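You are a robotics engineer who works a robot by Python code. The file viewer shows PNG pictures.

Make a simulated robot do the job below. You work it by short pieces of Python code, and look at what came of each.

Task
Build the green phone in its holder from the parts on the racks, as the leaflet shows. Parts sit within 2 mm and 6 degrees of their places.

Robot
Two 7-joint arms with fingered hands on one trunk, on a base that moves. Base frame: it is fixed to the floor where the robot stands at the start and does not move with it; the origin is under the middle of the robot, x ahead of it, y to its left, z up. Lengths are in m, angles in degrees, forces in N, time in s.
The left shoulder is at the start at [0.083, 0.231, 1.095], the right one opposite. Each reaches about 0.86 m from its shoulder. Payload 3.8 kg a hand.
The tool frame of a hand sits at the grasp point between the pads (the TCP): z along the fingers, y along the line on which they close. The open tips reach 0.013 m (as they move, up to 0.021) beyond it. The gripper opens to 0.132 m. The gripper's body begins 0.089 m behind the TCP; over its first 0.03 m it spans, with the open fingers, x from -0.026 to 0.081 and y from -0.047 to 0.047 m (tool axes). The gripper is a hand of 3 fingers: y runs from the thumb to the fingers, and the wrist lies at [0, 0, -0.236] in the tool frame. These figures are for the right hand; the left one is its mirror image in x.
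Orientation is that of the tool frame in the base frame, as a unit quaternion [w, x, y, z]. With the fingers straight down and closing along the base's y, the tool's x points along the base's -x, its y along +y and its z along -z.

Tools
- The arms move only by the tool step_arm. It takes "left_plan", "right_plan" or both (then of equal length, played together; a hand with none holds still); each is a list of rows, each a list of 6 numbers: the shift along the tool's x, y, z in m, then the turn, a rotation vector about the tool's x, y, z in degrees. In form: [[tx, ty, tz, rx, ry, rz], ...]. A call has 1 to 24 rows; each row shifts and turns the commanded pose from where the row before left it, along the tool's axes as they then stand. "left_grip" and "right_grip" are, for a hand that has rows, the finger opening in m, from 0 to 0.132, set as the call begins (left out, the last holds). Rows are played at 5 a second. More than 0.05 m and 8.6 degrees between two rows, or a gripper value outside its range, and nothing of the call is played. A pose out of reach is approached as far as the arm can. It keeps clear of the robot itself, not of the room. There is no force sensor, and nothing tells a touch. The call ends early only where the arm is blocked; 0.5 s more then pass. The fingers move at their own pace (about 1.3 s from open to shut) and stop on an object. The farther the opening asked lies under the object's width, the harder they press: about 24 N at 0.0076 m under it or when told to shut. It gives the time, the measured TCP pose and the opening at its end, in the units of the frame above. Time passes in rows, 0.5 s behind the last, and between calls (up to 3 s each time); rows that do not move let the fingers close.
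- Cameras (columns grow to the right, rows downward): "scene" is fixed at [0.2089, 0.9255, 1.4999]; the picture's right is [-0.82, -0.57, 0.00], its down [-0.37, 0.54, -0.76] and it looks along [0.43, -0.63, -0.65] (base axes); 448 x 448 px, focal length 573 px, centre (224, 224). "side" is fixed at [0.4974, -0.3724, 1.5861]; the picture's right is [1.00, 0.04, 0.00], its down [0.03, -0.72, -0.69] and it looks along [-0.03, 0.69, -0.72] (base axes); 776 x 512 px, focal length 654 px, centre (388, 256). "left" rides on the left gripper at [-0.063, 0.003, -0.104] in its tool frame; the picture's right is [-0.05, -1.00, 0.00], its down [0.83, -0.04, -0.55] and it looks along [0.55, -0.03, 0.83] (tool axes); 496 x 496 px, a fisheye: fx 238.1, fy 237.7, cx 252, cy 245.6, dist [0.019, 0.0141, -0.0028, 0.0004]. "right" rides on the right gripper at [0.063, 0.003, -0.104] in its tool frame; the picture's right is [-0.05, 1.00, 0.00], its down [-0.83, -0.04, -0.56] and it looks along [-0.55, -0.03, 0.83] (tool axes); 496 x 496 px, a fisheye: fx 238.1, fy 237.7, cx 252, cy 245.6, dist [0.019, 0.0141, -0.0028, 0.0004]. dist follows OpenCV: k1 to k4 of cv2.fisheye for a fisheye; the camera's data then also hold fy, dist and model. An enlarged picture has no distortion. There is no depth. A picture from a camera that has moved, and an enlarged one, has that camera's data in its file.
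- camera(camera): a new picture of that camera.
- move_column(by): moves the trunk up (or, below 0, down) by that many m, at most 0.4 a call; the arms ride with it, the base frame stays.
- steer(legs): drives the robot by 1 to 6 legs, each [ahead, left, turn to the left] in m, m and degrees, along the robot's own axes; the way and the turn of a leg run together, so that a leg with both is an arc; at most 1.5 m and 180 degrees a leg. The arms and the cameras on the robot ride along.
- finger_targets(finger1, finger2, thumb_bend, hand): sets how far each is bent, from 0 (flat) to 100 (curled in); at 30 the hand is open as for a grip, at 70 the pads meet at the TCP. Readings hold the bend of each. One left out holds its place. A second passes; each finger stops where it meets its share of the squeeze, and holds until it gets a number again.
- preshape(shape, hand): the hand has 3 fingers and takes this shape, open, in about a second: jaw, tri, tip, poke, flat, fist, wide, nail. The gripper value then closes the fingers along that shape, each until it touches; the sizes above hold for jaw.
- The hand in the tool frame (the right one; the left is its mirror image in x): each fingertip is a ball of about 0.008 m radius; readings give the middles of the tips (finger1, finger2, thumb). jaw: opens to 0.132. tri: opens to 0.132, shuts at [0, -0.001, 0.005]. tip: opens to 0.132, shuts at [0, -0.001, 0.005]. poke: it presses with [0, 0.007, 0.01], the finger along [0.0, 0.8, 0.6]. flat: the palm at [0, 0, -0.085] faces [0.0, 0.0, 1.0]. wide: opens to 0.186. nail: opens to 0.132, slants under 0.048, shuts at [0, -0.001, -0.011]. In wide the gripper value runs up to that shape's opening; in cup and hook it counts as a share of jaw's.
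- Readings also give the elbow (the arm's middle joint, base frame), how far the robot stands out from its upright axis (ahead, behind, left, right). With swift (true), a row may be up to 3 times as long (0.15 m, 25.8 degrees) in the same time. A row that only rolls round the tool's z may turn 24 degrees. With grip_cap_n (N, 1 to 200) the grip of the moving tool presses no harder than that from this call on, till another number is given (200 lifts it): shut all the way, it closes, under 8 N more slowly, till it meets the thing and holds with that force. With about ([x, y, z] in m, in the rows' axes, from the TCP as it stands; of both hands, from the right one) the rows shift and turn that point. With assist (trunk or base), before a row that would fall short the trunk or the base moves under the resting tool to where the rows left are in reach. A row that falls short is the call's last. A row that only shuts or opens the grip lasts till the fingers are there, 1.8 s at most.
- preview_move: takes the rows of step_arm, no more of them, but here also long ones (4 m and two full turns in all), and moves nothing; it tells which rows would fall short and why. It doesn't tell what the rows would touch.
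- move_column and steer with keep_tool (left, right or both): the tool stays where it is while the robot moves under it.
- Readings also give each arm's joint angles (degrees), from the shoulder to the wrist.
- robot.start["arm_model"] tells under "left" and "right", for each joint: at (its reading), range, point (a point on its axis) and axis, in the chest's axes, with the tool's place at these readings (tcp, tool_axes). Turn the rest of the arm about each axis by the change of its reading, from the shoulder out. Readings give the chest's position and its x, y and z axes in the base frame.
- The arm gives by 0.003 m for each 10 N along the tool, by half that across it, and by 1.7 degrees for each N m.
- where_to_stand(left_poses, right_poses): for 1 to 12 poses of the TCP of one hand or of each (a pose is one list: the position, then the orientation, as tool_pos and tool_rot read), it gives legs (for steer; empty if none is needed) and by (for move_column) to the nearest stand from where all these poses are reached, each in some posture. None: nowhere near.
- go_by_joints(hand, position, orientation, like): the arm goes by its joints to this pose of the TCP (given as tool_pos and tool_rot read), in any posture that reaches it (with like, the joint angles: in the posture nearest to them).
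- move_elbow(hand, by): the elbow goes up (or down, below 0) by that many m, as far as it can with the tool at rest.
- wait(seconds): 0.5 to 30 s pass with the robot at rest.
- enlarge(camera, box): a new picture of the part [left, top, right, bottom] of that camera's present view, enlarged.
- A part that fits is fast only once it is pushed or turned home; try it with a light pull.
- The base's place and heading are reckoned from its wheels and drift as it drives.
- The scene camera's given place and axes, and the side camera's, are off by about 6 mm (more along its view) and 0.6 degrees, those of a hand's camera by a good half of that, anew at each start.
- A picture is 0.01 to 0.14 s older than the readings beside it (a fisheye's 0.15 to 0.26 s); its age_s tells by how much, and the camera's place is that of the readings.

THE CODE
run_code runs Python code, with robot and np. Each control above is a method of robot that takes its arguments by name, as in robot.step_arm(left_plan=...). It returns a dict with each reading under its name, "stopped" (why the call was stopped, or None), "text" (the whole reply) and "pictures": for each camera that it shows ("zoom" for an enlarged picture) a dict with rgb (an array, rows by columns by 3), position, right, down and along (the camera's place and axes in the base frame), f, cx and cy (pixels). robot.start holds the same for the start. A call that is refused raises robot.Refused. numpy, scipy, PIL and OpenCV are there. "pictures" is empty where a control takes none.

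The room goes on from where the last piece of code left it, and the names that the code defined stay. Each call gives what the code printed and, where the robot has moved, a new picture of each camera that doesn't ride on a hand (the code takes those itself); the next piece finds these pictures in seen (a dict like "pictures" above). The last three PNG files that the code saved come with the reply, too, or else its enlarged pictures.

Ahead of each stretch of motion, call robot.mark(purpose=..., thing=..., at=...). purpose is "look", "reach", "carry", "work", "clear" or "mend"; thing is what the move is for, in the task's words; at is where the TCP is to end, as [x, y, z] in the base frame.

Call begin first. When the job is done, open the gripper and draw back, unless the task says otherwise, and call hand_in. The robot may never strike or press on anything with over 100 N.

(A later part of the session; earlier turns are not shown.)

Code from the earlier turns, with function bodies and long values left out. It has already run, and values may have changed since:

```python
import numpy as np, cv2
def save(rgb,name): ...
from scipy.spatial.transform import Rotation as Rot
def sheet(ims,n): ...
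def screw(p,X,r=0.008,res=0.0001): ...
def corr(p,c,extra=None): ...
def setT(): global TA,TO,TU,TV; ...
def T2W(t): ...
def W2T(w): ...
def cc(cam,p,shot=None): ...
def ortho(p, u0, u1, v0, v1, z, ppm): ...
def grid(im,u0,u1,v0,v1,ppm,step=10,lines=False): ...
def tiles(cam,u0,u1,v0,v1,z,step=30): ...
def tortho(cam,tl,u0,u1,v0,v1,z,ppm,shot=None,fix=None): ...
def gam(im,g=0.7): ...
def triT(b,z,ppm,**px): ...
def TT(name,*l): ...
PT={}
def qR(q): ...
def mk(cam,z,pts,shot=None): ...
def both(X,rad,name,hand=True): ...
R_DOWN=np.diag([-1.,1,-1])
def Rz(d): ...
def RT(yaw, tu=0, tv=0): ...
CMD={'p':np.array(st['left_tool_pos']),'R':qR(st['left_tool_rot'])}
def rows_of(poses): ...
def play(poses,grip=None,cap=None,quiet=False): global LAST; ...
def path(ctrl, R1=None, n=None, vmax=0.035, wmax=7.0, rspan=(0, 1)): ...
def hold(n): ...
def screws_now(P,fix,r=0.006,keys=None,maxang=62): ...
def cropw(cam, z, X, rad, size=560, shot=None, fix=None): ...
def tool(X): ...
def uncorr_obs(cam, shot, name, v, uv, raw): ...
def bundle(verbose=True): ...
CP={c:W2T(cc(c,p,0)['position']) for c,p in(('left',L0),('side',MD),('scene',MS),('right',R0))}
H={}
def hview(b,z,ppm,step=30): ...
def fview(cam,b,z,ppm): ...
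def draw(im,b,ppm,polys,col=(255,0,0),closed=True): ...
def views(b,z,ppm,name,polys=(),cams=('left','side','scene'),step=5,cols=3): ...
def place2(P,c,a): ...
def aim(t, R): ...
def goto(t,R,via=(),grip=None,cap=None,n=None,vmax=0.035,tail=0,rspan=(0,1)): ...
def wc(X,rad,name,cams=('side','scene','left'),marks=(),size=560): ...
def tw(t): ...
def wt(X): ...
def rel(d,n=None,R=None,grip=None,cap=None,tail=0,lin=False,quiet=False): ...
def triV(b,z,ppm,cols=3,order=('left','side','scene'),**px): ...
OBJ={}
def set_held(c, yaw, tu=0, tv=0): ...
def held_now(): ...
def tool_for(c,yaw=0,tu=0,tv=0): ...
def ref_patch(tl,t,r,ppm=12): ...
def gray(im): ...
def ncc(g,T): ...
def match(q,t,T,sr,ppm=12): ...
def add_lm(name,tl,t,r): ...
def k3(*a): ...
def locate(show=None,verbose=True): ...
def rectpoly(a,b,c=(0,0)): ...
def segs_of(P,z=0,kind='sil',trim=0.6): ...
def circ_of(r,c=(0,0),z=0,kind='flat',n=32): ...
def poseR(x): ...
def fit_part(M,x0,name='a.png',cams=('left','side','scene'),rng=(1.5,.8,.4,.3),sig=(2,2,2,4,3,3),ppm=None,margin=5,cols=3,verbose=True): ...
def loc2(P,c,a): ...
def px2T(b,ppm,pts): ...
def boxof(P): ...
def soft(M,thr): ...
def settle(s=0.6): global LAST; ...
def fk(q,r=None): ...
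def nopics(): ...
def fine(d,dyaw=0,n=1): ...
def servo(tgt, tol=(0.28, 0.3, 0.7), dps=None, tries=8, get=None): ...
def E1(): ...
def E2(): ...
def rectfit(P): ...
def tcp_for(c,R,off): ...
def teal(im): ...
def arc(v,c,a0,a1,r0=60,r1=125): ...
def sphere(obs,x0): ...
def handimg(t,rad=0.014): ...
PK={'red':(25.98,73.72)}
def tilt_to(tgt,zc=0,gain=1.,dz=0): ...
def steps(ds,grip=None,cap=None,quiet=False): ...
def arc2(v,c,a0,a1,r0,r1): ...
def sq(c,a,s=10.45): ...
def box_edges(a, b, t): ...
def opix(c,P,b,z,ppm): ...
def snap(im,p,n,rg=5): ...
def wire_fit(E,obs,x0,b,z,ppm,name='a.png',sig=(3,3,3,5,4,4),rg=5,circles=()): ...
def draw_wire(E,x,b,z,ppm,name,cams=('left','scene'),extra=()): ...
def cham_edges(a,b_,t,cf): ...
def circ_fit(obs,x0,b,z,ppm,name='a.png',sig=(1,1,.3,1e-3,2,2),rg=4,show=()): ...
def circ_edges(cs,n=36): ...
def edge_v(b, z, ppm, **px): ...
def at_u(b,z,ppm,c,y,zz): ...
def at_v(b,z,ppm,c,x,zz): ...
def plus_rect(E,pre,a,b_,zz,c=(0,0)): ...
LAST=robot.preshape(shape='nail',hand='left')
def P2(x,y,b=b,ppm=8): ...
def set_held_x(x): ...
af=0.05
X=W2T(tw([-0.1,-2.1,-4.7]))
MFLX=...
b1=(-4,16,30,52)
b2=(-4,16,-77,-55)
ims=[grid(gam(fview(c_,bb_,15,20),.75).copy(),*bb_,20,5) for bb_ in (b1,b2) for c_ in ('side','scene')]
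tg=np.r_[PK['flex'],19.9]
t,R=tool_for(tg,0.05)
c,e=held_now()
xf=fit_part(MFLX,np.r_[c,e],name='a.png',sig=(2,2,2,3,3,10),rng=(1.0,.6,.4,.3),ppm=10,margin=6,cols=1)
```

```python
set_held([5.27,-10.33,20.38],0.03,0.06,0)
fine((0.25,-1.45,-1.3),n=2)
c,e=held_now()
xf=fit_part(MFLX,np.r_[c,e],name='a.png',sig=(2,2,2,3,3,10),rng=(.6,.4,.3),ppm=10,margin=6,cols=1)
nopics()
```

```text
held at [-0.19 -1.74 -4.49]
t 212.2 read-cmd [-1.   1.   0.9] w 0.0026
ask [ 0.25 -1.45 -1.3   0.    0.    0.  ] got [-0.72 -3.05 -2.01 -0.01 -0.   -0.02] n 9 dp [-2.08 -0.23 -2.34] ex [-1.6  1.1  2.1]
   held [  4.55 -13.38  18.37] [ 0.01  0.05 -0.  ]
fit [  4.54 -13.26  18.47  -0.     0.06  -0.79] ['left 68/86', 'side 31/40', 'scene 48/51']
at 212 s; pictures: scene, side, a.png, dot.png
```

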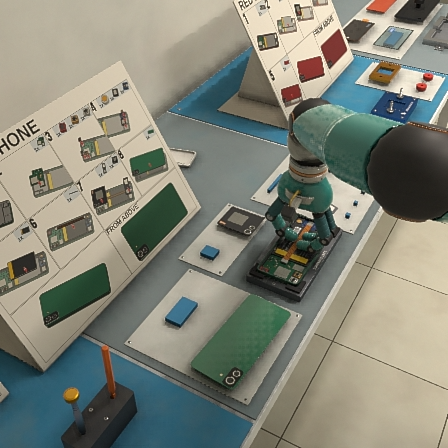

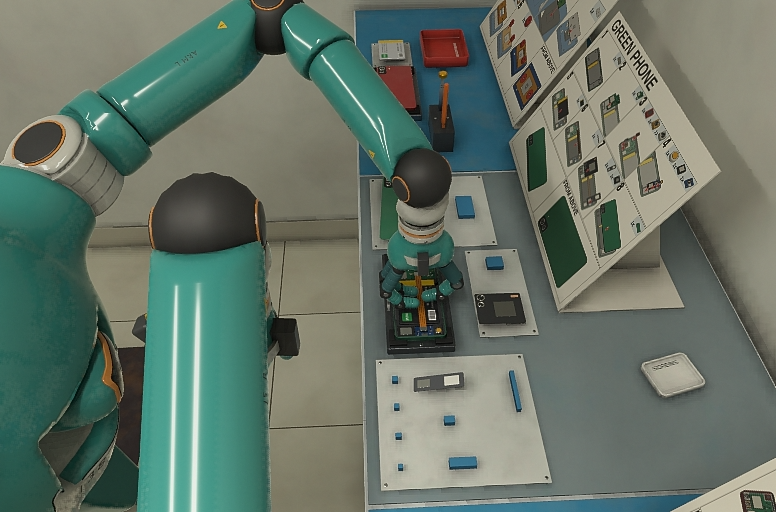

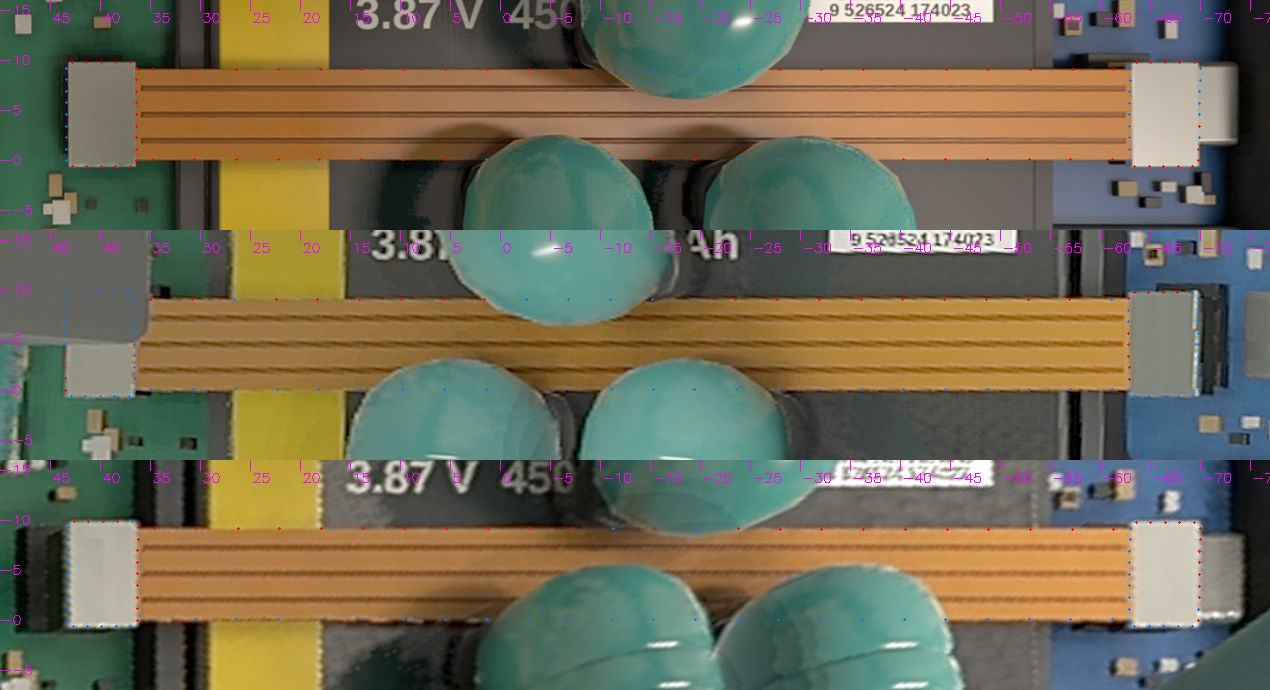

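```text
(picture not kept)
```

```python
fine((0.65,0.3,0.0),n=1)
c,e=held_now()
xf=fit_part(MFLX,np.r_[c,e],name='a.png',sig=(2,2,2,3,3,10),rng=(.6,.4,.3),ppm=10,margin=6,cols=1)
nopics()
```

```text
t 213.4 read-cmd [-0.9  0.8  1.2] w 0.0026
ask [0.65 0.3  0.   0.   0.   0.  ] got [ 0.9   0.57  0.01  0.01 -0.    0.02] n 9 dp [-1.83  0.04 -2.33] ex [-1.2  0.4  2.2]
   held [  5.45 -12.81  18.38] [ 0.02  0.06 -0.  ]
fit [  5.46 -12.75  18.39   0.05   0.07  -0.31] ['left 73/86', 'side 35/40', 'scene 47/51']
at 213 s; pictures: scene, side, a.png, dot.png
```

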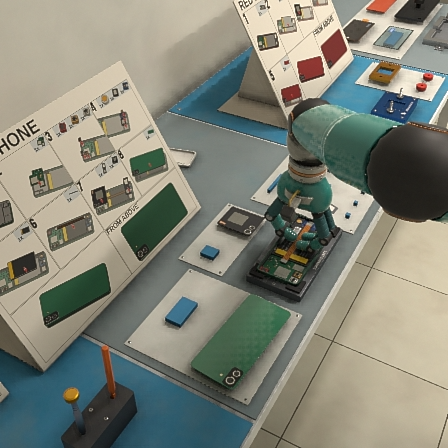

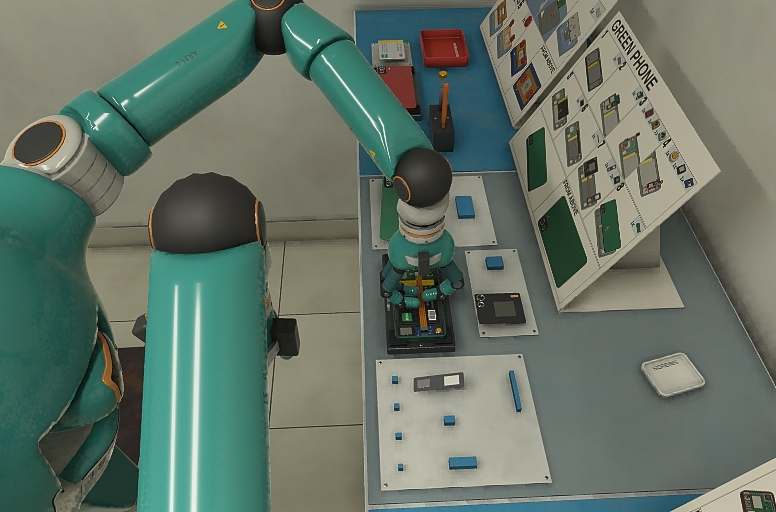

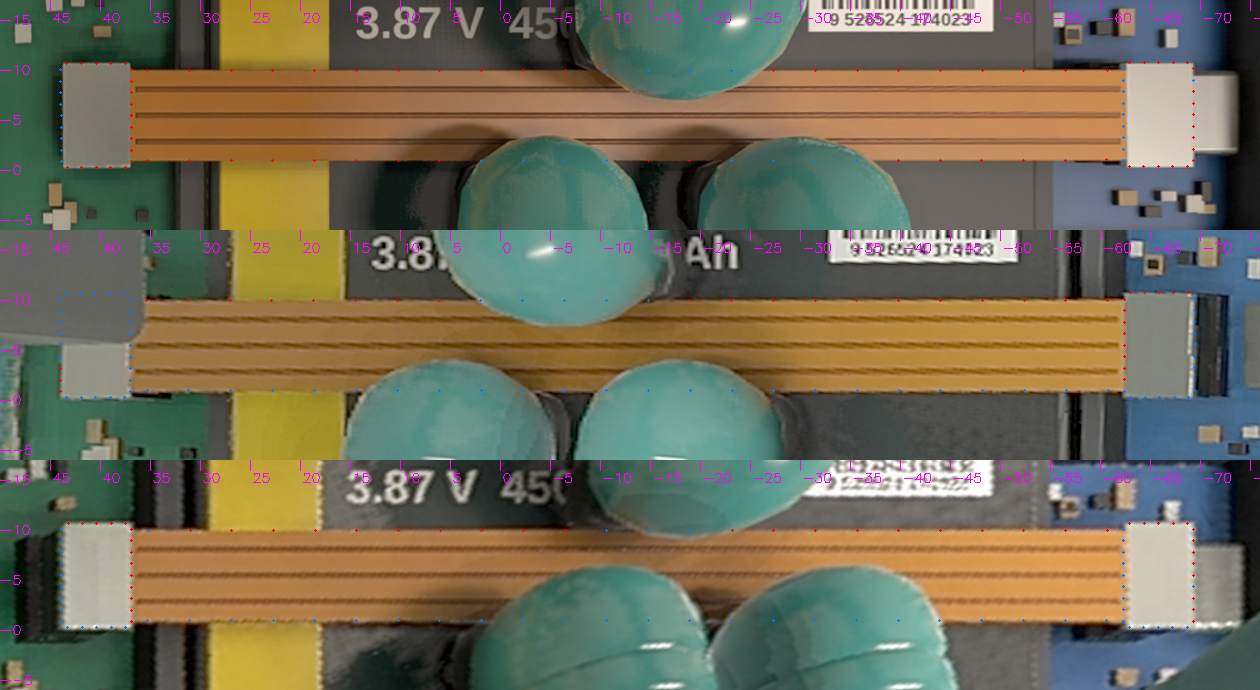

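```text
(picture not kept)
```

```python
robot.mark(purpose='clear',thing='flex cable',at=list(H['p']))
play(hold(2),grip=0.008);settle(0.5);locate();OBJ.clear();print(LAST['left_fingertips'])
xf=fit_part(MFLX,[5.5,-12.7,17.9,0,0,0],name='a.png',sig=(2,2,2,3,3,10),rng=(.8,.4,.3),ppm=10,margin=6,cols=1)
o1=wc(T2W([5.8,-66,16]),0.009,None,cams=('side','scene'),size=420);o2=wc(T2W([5.8,40.5,16]),0.009,None,cams=('side','scene'),size=420)
save(np.hstack([o1['im'],o2['im']]),'b.png')
nopics()
```

```text
t 214.4 n 2 cmdT [  5.6 -13.   16.2] err [-0.8  0.8  1.3] [0.25 0.31 0.16] w 0.0065 stopped None
t 214.9 read-cmd [-0.8  0.8  1.3] w 0.0065
loc 9/9 M+- M-+ S+- H+ txt1 txt2 uc0 uc1 uc2 rms 1.0 ex [-1.2  0.5  2.1] [-0.03 -0.06  0.15] TCP [  3.83 -12.98  13.94] -cmd [-1.81  0.04 -2.24] [0.25 0.3  0.14]
[[-0.0127, 0.0112, -0.01], [0.0121, 0.0118, -0.0103], [0.0003, -0.0134, -0.0118]]
fit [  5.38 -12.79  17.56   0.04   0.09  -0.91] ['left 83/95', 'side 39/42', 'scene 52/52']
at 215 s; pictures: scene, side, a.png, b.png, dot.png
```

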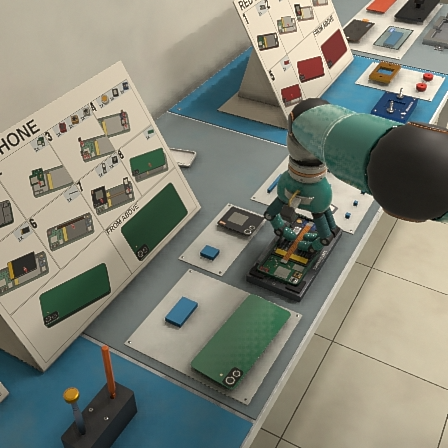

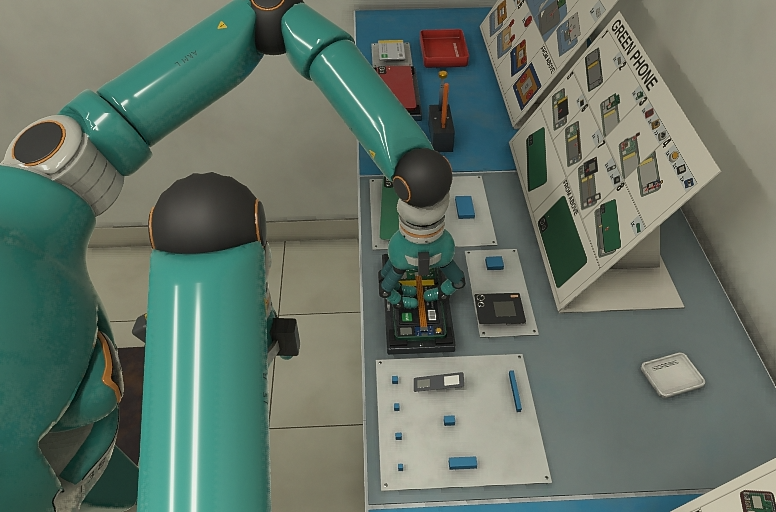

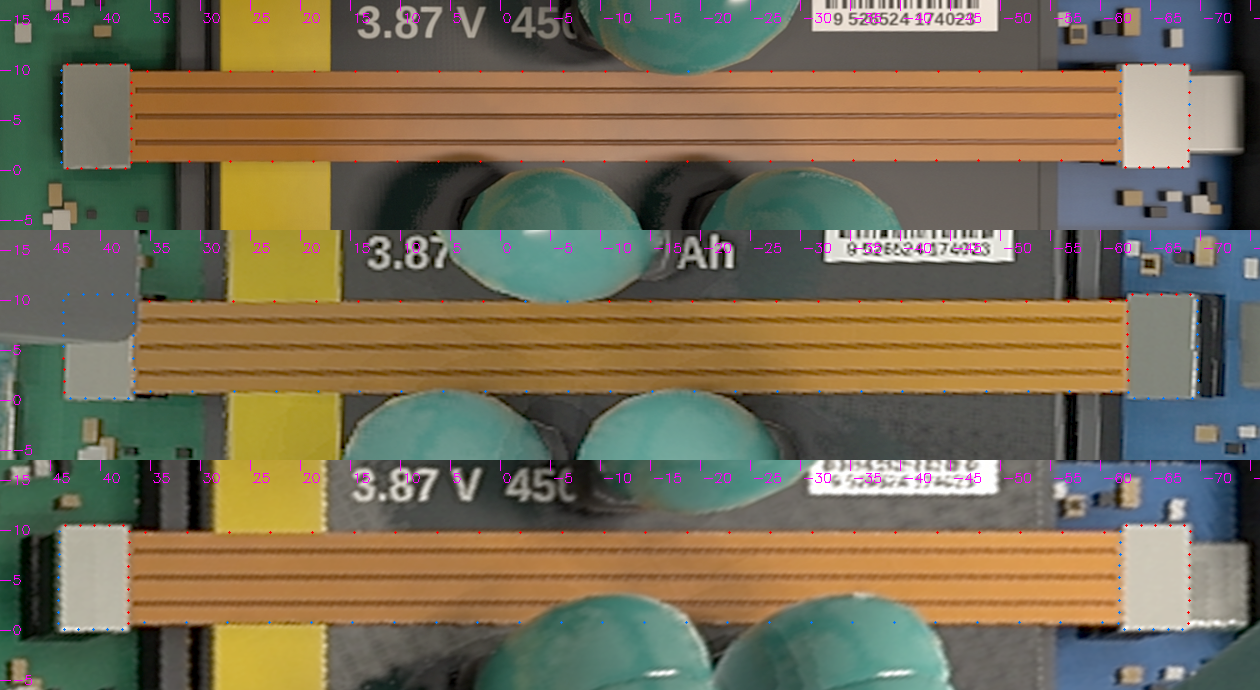

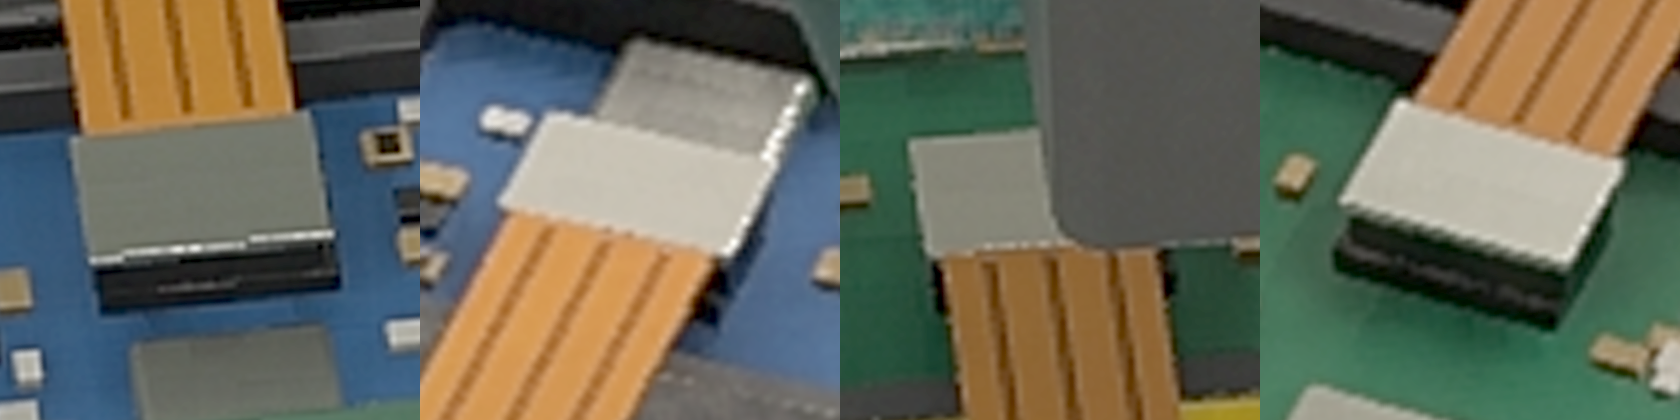

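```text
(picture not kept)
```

```python
H['dp']=np.array([-1.2,0.3,-2.0]);H['dr']=np.array([0.2,0.2,0.15])
Rq=RT(90,-6,0);tq=tcp_for([5.5,40.3,17.65],Rq,[-12,1.5,-3.0]);print(tq.round(2))
robot.mark(purpose='work',thing='flex cable plug on the main board',at=list(T2W(tq)))
p,Rc=aim(tq+[0,0,2.5],Rq)
steps([(0,0,3)],quiet=True)
goto(tq+[0,0,2.5],Rq,via=[(4,-8,27),(tq[0],tq[1]-4,27)],grip=0.0,cap=10,n=6)
settle(0.6);locate();print(LAST['left_fingertips'])
print('plug in tool',wt(T2W([5.4,40.35,17.65])))
o=wc(T2W([5.5,38,19]),0.018,'a.png')
nopics()
```

```text
[ 7.   28.05 15.92]
t 217.1 n 6 cmdT [ 8.2 27.8 20.4] err [ 0.3  0.9 -0.4] [0.18 0.   0.33] w 0.0001 stopped None
t 218.0 read-cmd [ 0.3  0.7 -0.2] w 0.0001
loc 5/5 B-- B-+ M+- S+- H+ rms 0.3 ex [-0.8 -0.1  1.9] [ 0.05 -0.04  0.02] TCP [ 7.14 28.57 17.83] -cmd [-1.06  0.82 -2.59] [ 0.23 -0.05  0.26]
[[-0.0121, 0.0032, -0.0126], [0.0122, 0.0027, -0.0121], [0.0001, -0.0037, -0.013]]
plug in tool [-11.7   1.7  -1.1]
at 229 s; pictures: scene, side, a.png, dot.png
```

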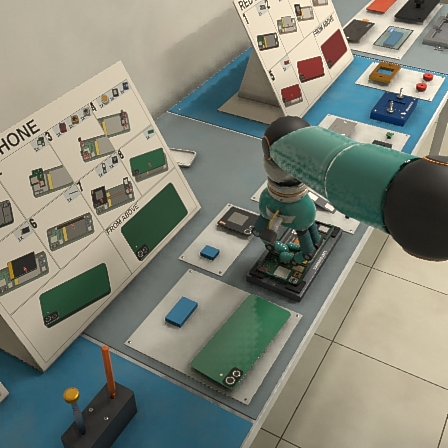

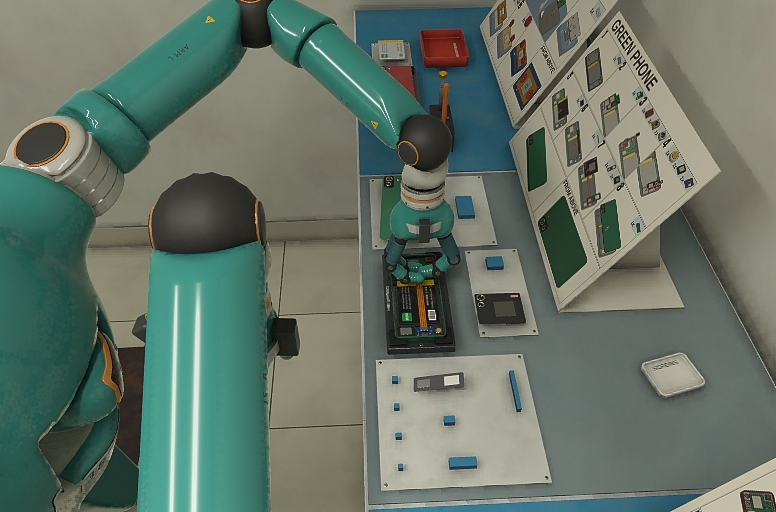

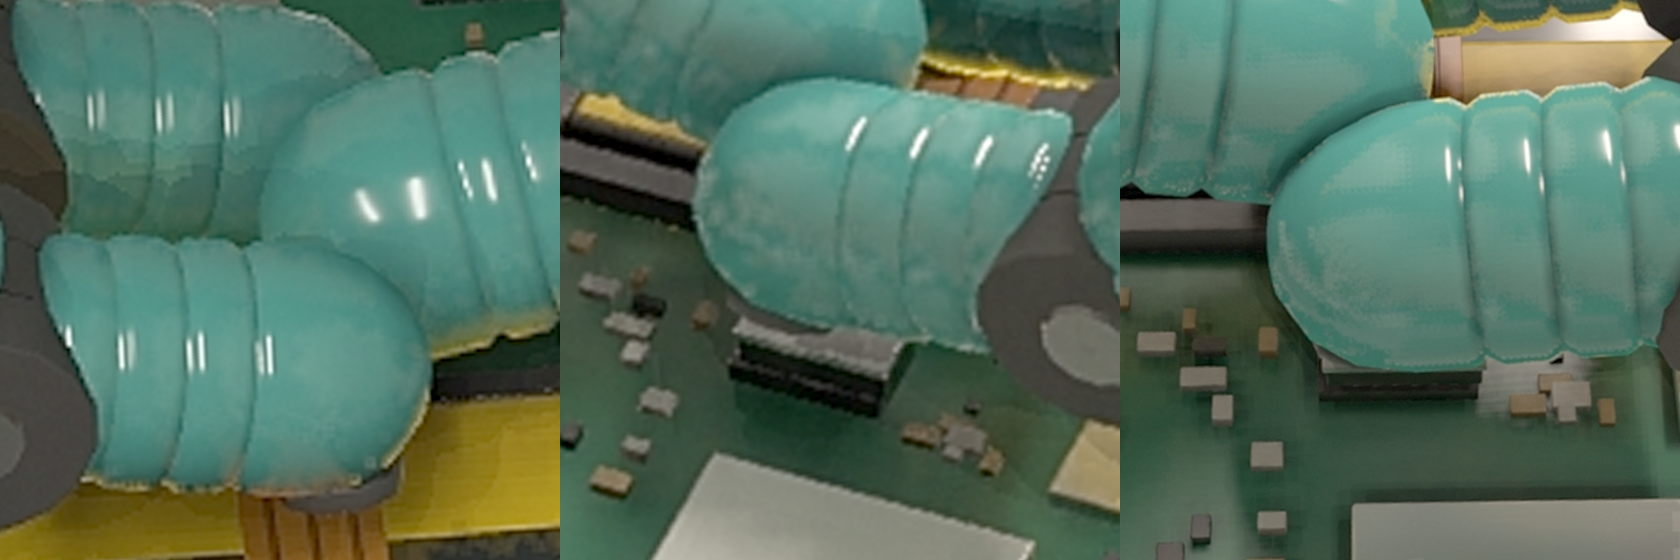

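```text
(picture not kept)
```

```python
steps([(-1.7,-0.2,-1.4),(-0.3,0,-1.6),(0,0,-1.8),(0,0,-1.8),(0,0,-1.6)],quiet=True)
settle(0.5);locate();print(LAST['left_fingertips'],'force',round((H['dp'][2]+2.0)/0.3,1))
print('plug in tool',wt(T2W([5.4,40.35,17.65])))
o=wc(T2W([5.5,38,19]),0.018,'a.png')
nopics()
```

```text
t 232.7 read-cmd [ 0.8 -0.4  3.1] w 0.0001
loc 4/4 B-- M+- S+- H+ rms 0.2 ex [-2.3 -0.4  1.7] [ 0.02 -0.07  0.07] TCP [ 4.78 27.38 12.48] -cmd [-1.42 -0.17  0.26] [ 0.37 -0.07  0.3 ]
[[-0.013, 0.0023, -0.0133], [0.0122, 0.0027, -0.0121], [0.0001, -0.0037, -0.013]] force 7.5
plug in tool [-12.4  -0.7  -6.5]
at 243 s; pictures: scene, side, a.png, dot.png
```

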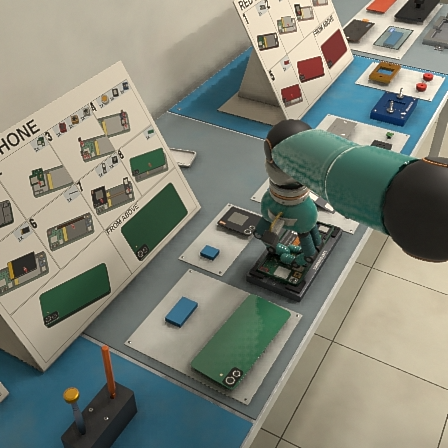

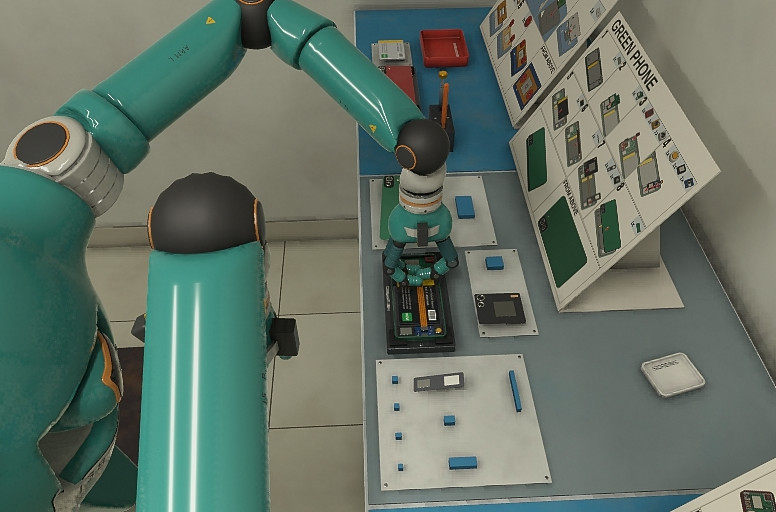

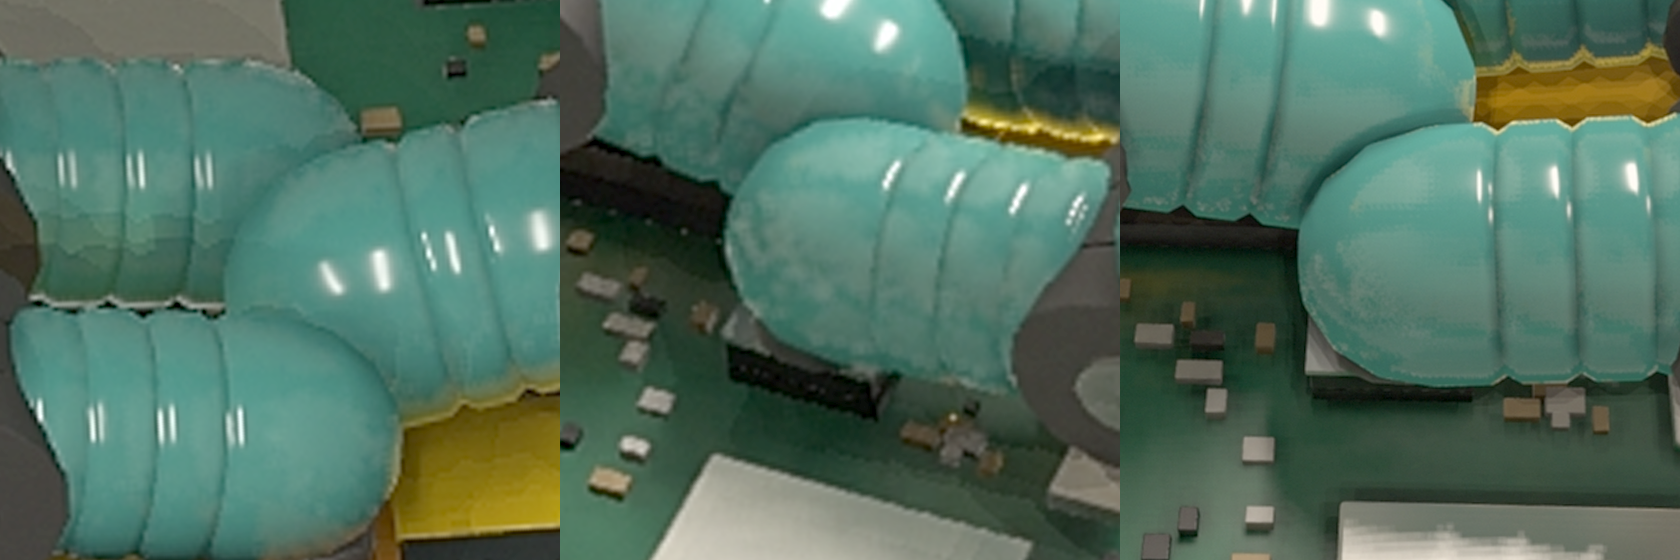

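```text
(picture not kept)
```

```python
r=steps([(0,0,-1.3),(0,0,-1.2),(0,0,0),(0,0,4),(0,0,5)],quiet=True)
H['dp']=np.array([-1.1,0.2,-2.1]);H['dr']=np.array([0.2,0.1,0.2])
Rq=RT(90,7,0);tq=tcp_for([5.7,-65.9,17.65],Rq,[12,-0.6,-4.3]);print(tq.round(2))
robot.mark(purpose='work',thing='flex cable plug on the charging board',at=list(T2W(tq)))
goto(tq+[0,0,3.0],Rq,via=[(5,24,28),(tq[0],tq[1]+4,28)],n=7)
settle(0.6);locate();print(LAST['left_fingertips'])
print('plug in tool',wt(T2W([5.6,-65.9,17.65])))
xf=fit_part(MFLX,[5.5,-12.7,17.56,0,0,0],name='b.png',sig=(2,2,2,3,3,10),rng=(.8,.4,.3),ppm=10,margin=6,cols=1)
o=wc(T2W([5.7,-64,19]),0.018,'a.png')
nopics()
```

```text
[  5.1  -53.47  14.84]
t 248.5 n 7 cmdT [  6.2 -53.7  19.9] err [0.7 0.5 1.5] [ 0.1  -0.12  0.36] w 0.0001 stopped None
t 249.3 read-cmd [0.8 0.3 1.5] w 0.0001
loc 11/11 M-- txt0 txt1 txt2 txt3 txt4 txt5 uc0 uc1 uc2 uc3 rms 0.7 ex [-1.5  0.3  2.7] [-0.07 -0.17  0.06] TCP [  5.76 -54.27  17.6 ] -cmd [-0.44 -0.61 -2.35] [ 0.17 -0.03  0.26]
[[-0.0123, 0.0029, -0.0107], [0.0126, 0.0027, -0.0117], [0.0001, -0.0037, -0.013]]
plug in tool [11.5  0.2 -1.5]
fit [  6.13 -12.57  17.77  -0.03  -0.15  -0.08] ['left 62/64', 'side 7/15', 'scene 36/37']
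at 264 s; pictures: scene, side, b.png, a.png, dot.png
```

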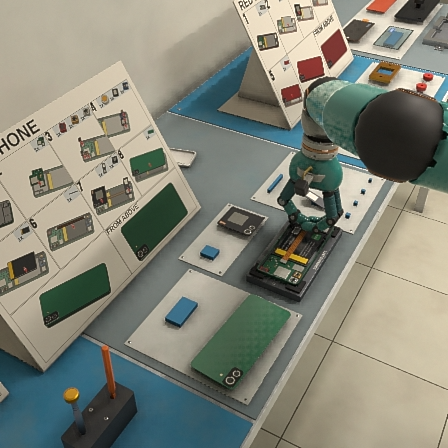

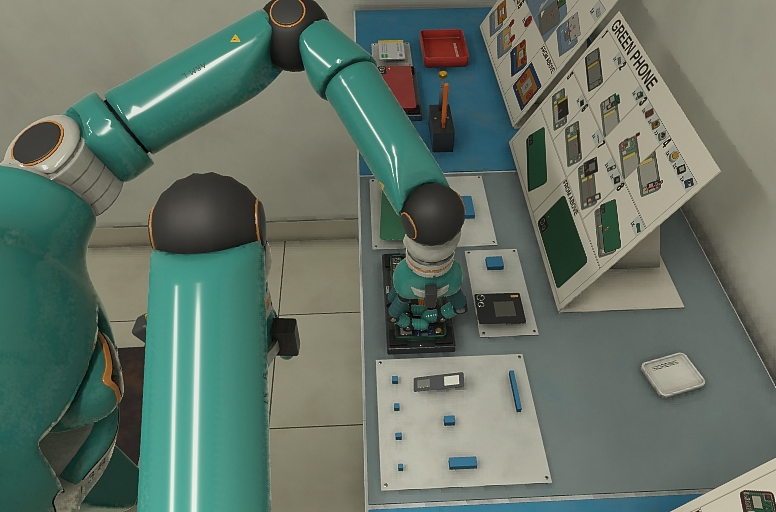

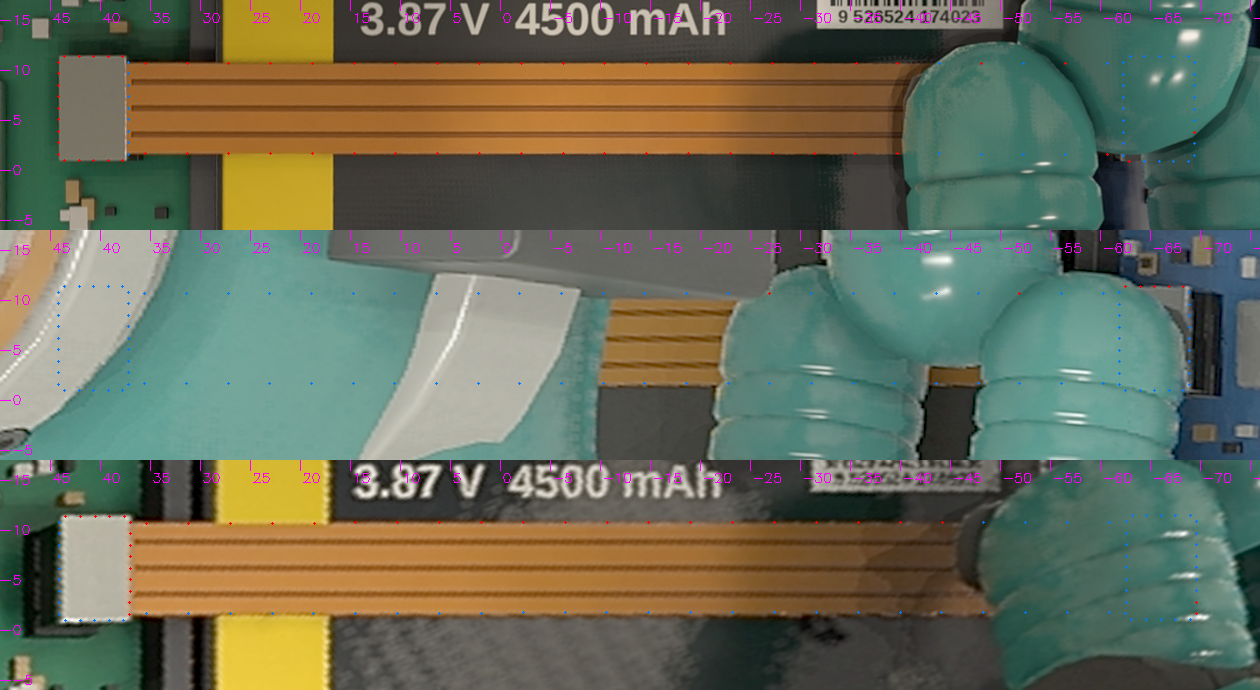

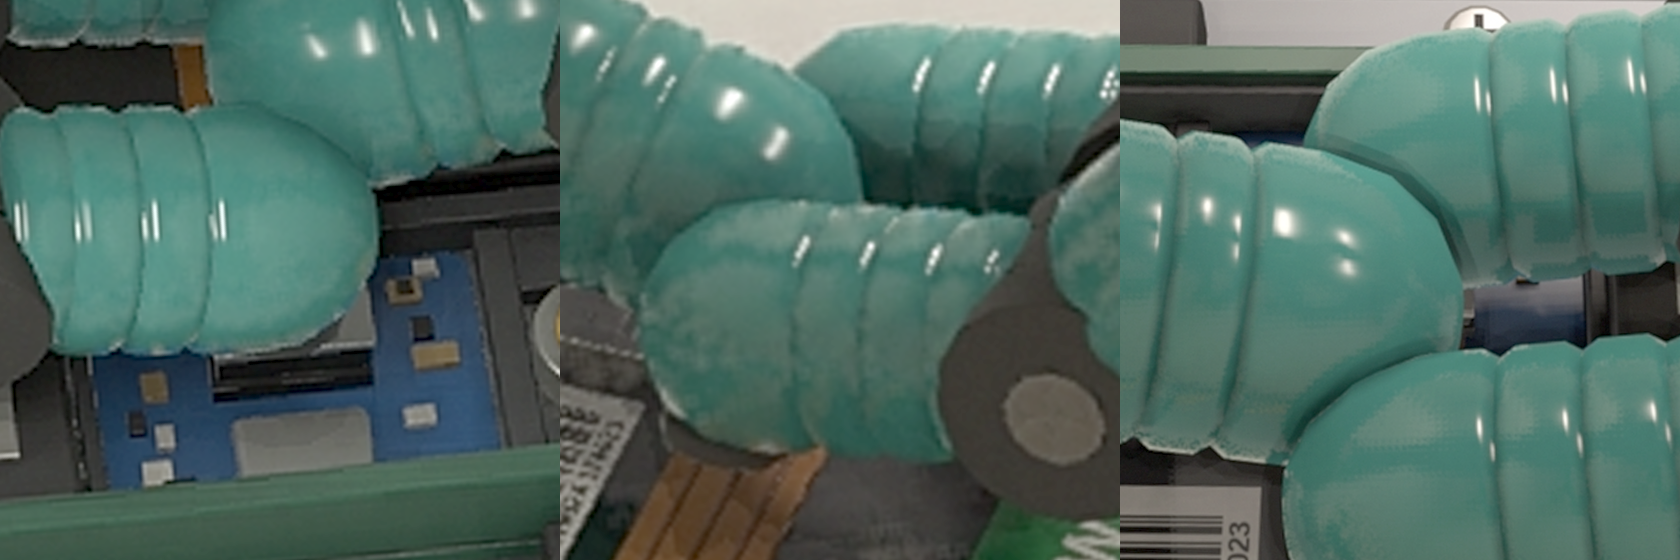

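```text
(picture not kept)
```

```python
steps([(-0.5,0.3,-1.6),(0,0,-1.8),(0,0,-2),(0,0,-2),(0,0,-1.8),(0,0,0)],quiet=True)
print(((np.array(LAST['left_tool_pos'])-CMD['p'])*1e3).round(1),LAST['left_fingertips'])
robot.mark(purpose='clear',thing='flex cable',at=list(CMD['p']+[0,0,0.03]))
steps([(0,0,4),(0,0,6),(0,-3,9),(0,-4,7)],quiet=True)
play(hold(1),grip=0.024,quiet=True) if False else None
settle(0.6);locate()
xf=fit_part(MFLX,[6.0,-12.6,17.6,0,0,0],name='b.png',sig=(2,2,2,3,3,10),rng=(.8,.4,.3),ppm=10,margin=6,cols=1)
b=(-22,56,-166,-134)
ims=[grid(fview(c_,b,9,12),*b,12,5) for c_ in ('side','scene')]+[grid(hview(b,9,12),*b,12,5)]
save(sheet(ims,3),'a.png');print(PT['lcov'])
nopics()
```

```text
[1.3 1.3 4. ] [[-0.0124, 0.0027, -0.0118], [0.0119, 0.0016, -0.0128], [0.0001, -0.0037, -0.013]]
t 269.4 read-cmd [ 1.4  2.6 -0.6] w 0.0001
loc 13/13 M-+ S-- M-- txt0 txt1 txt2 txt3 txt4 txt5 uc0 uc1 uc2 uc3 rms 0.5 ex [-0.9  1.3  1.9] [-0.01 -0.09  0.08] TCP [  6.01 -59.52  33.9 ] -cmd [ 0.31  0.85 -2.85] [ 0.23 -0.06  0.27]
fit [  6.22 -12.38  17.72   0.07   0.03  -0.84] ['left 57/67', 'side 21/21', 'scene 49/52']
[[  45.9977 -144.8604   15.4189]
 [  45.001  -158.7942   15.2395]
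 [  25.4956 -157.4985   10.2959]
 [  26.572  -143.3354   10.4853]
 [   7.1164 -142.8171    5.4918]
 [   6.1795 -154.8473    5.432 ]
 [ -10.3358 -153.6413    1.3655]
 [  -9.4088 -141.5414    1.4751]]
at 288 s; pictures: scene, side, b.png, a.png, dot.png
```

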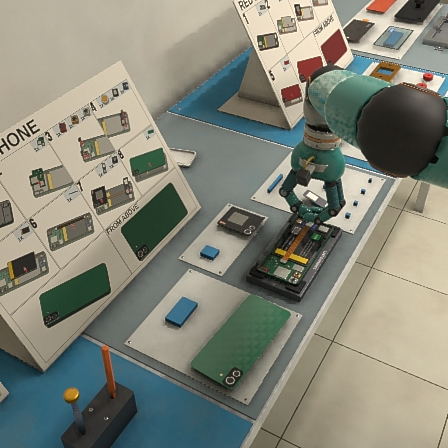

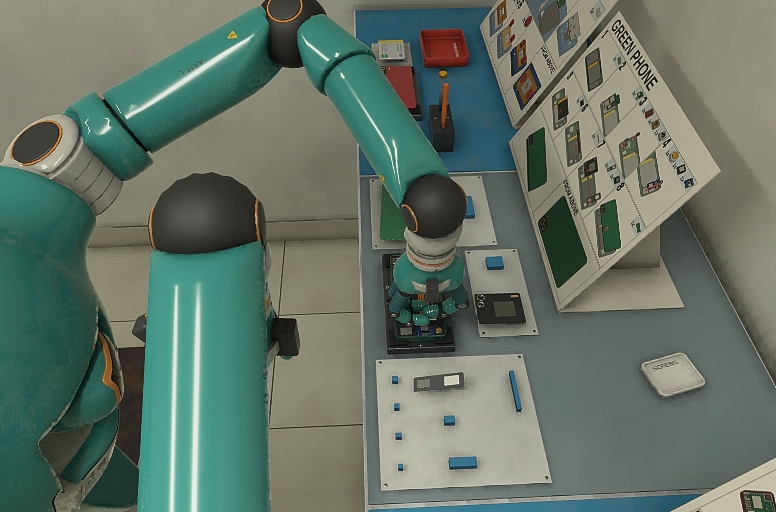

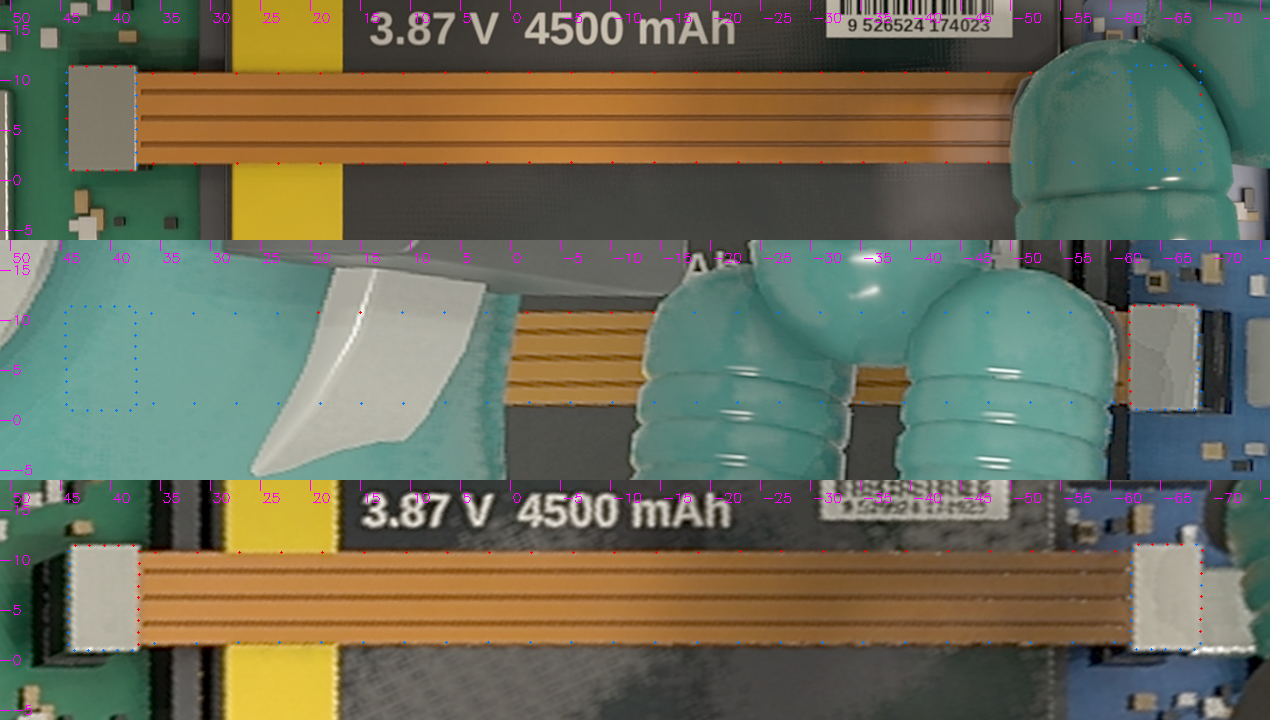

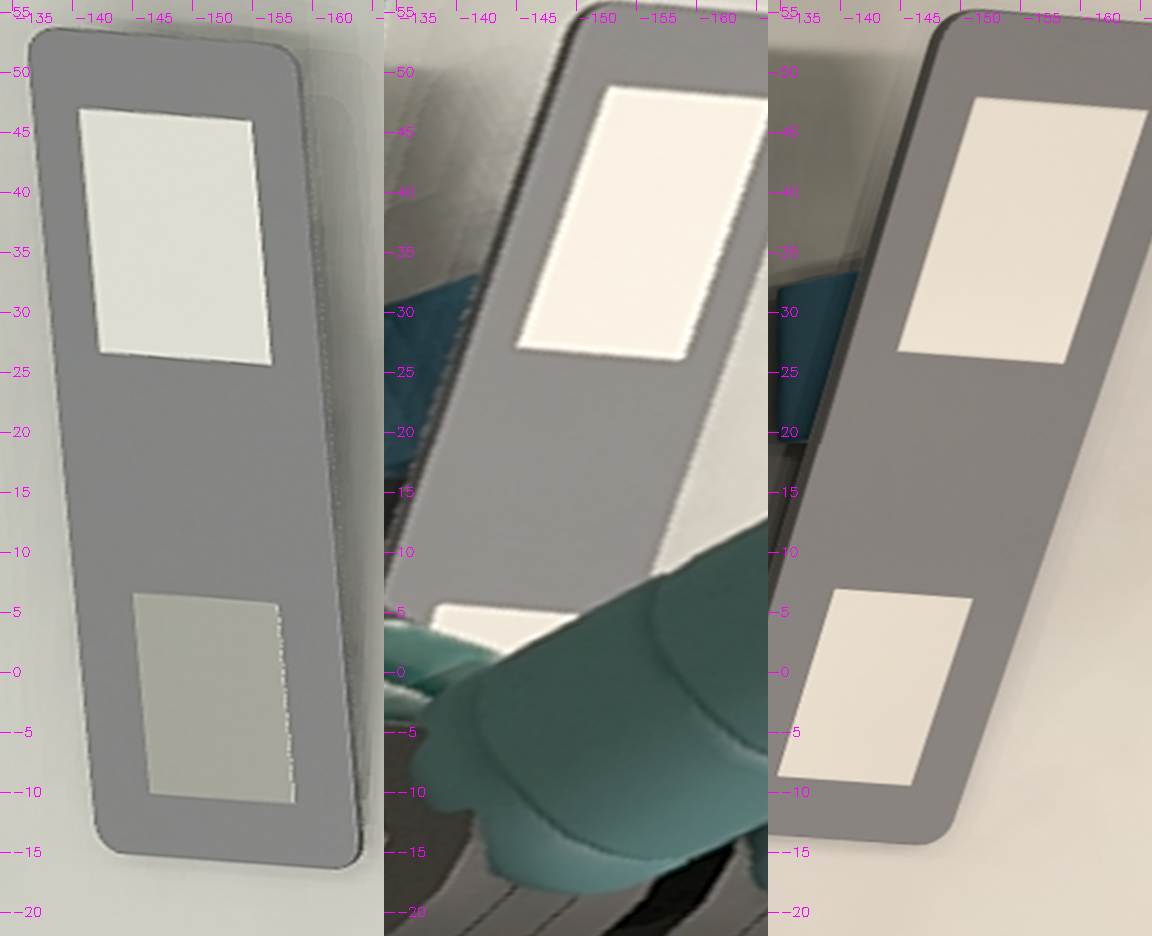

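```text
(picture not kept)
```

```python
P=np.array(PT['lcov']);m=P.mean(0);U,S_,Vt=np.linalg.svd(P-m);n=Vt[2]*np.sign(Vt[2,2])
ex=((P[0]-P[3])+(P[1]-P[2])+(P[4]-P[7])+(P[5]-P[6]));ex-=n*(ex@n);ex/=np.linalg.norm(ex);ey=np.cross(n,ex);Rl=np.stack([ex,ey,n],1)
print(Rot.from_matrix(Rl).as_euler('zxy',degrees=True).round(2),((P-m)@Rl).round(2))
def onplane(c,x,y,b,z,ppm):
    q=np.array([b[1]-(y+.5)/ppm,b[3]-(x+.5)/ppm,z]);d=q-CP[c];return ((q+d*((m-q)@n)/(d@n))-m)@Rl
IMs={'side':fview('side',b,9,12),'left':hview(b,9,12)}
for c_,x,y,nn in [('side',150,33,(0,1)),('side',220,37,(0,1)),('side',230,861,(0,1)),('side',150,855,(0,1)),('side',45,240,(1,0)),('side',85,700,(1,0)),('left',1072-768,500,(1,.3)),('left',985-768,745,(1,.3)),('left',868-768,250,(1,.3)),('left',1060-768,15,(0,1)),('left',850-768,839,(0,1))]:
    p=snap(IMs[c_],np.array([x,y],float),np.array(nn)/np.linalg.norm(nn),8);print(c_,p.round(),onplane(c_,*p,b,9,12).round(2))
nopics()
```

```text
[ -4.09  -0.46 -14.09] [[ 29.4    6.92   0.05]
 [ 29.39  -7.05   0.01]
 [  9.22  -7.19  -0.03]
 [  9.3    7.01   0.  ]
 [-10.77   6.1   -0.1 ]
 [-10.83  -5.97  -0.03]
 [-27.88  -5.98   0.06]
 [-27.82   6.16   0.04]]
side [150.  33.] [35.99  0.55 -0.  ]
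side [220.  37.] [36.04 -5.21  0.  ]
side [230. 862.] [-33.34  -0.17   0.  ]
side [150. 855.] [-33.29   6.54   0.  ]
side [ 43. 240.] [18.18 10.91  0.  ]
side [ 84. 700.] [-20.38  10.97   0.  ]
left [296. 498.] [ -1.8  -10.72  -0.  ]
left [212. 743.] [-23.66 -10.6   -0.  ]
left [108. 252.] [16.88 11.11  0.  ]
left [292.  14.] [35.82  2.32 -0.  ]
left [ 82. 840.] [-33.41  -2.09   0.  ]
at 293 s; pictures: dot.png
```

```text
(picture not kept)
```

```python
cl=m+1.3*ex+0.1*ey;el=Rot.from_matrix(Rl).as_euler('zxy',degrees=True);print(cl.round(2),el.round(2))
def Rpart(e): return Rz(np.degrees(TA))@poseR(np.r_[0,0,0,e])@R_DOWN
def rr(a,b_,r,n=5):
    out=[]
    for k,(su,sv) in enumerate(((1,1),(-1,1),(-1,-1),(1,-1))):
        an=np.linspace(k*np.pi/2,(k+1)*np.pi/2,n);out.append(np.c_[su*(a/2-r)+r*np.cos(an),sv*(b_/2-r)+r*np.sin(an)])
    return np.vstack(out)
MLC=np.r_[segs_of(rectpoly(69.3,21.6),trim=3.5),segs_of(rectpoly(20.15,14.05,(18.03,-0.18)),kind='flat'),segs_of(rectpoly(17.05,12.1,(-20.63,0)),kind='flat')]
H['dp']=np.array([-0.2,-0.2,-1.9]);H['dr']=np.array([0,-0.1,0.15])
Rc_=Rpart(el);tl=tcp_for(cl,Rc_,[0,-1.8,-4.6]);print(tl.round(2))
robot.mark(purpose='reach',thing='grey lower cover',at=list(T2W(tl)))
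goto(tl+n*5,Rc_,via=[(6,-70,52),tl+n*42],grip=0.023,n=19,rspan=(0,.9))
settle(0.7);locate();print(LAST['left_fingertips'])
xl=fit_part(MLC,np.r_[cl,el],name='a.png',sig=(1,1,1,2,2,2),rng=(.8,.4,.3),ppm=9,margin=8)
print('part in tool',wt(T2W(xl[:3])),Rot.from_matrix(Rpart(xl[3:]).T@H['R']).as_rotvec(degrees=True).round(2))
nopics()
```

```text
[  18.34 -149.66    8.47] [ -4.09  -0.46 -14.09]
[  19.59 -147.9     4.02]
t 297.6 n 19 cmdT [  18.6 -147.7   10.8] err [-0.5 -0.8  1.9] [ 0.01 -0.16  0.42] w 0.0222 stopped None
t 298.3 read-cmd [-0.6 -0.8  2.1] w 0.0222
loc 7/7 S+- S++ S-- S-+ M-- uc2 uc3 rms 0.5 ex [ 0.6 -0.3  2.6] [-0.04 -0.08  0.09] TCP [  18.06 -147.95    9.27] -cmd [-0.52 -0.29 -1.51] [-0.02 -0.22  0.34]
[[-0.0124, 0.0192, -0.0103], [0.0121, 0.0202, -0.011], [0.0, -0.021, -0.0125]]
fit [  18.27 -149.61    8.4    -4.03   -0.2   -14.15] ['left 148/164', 'side 100/105', 'scene 66/76']
part in tool [-0.1 -1.6  0.9] [ 0.24 -0.07 -0.14]
at 298 s; pictures: scene, side, a.png, dot.png
```

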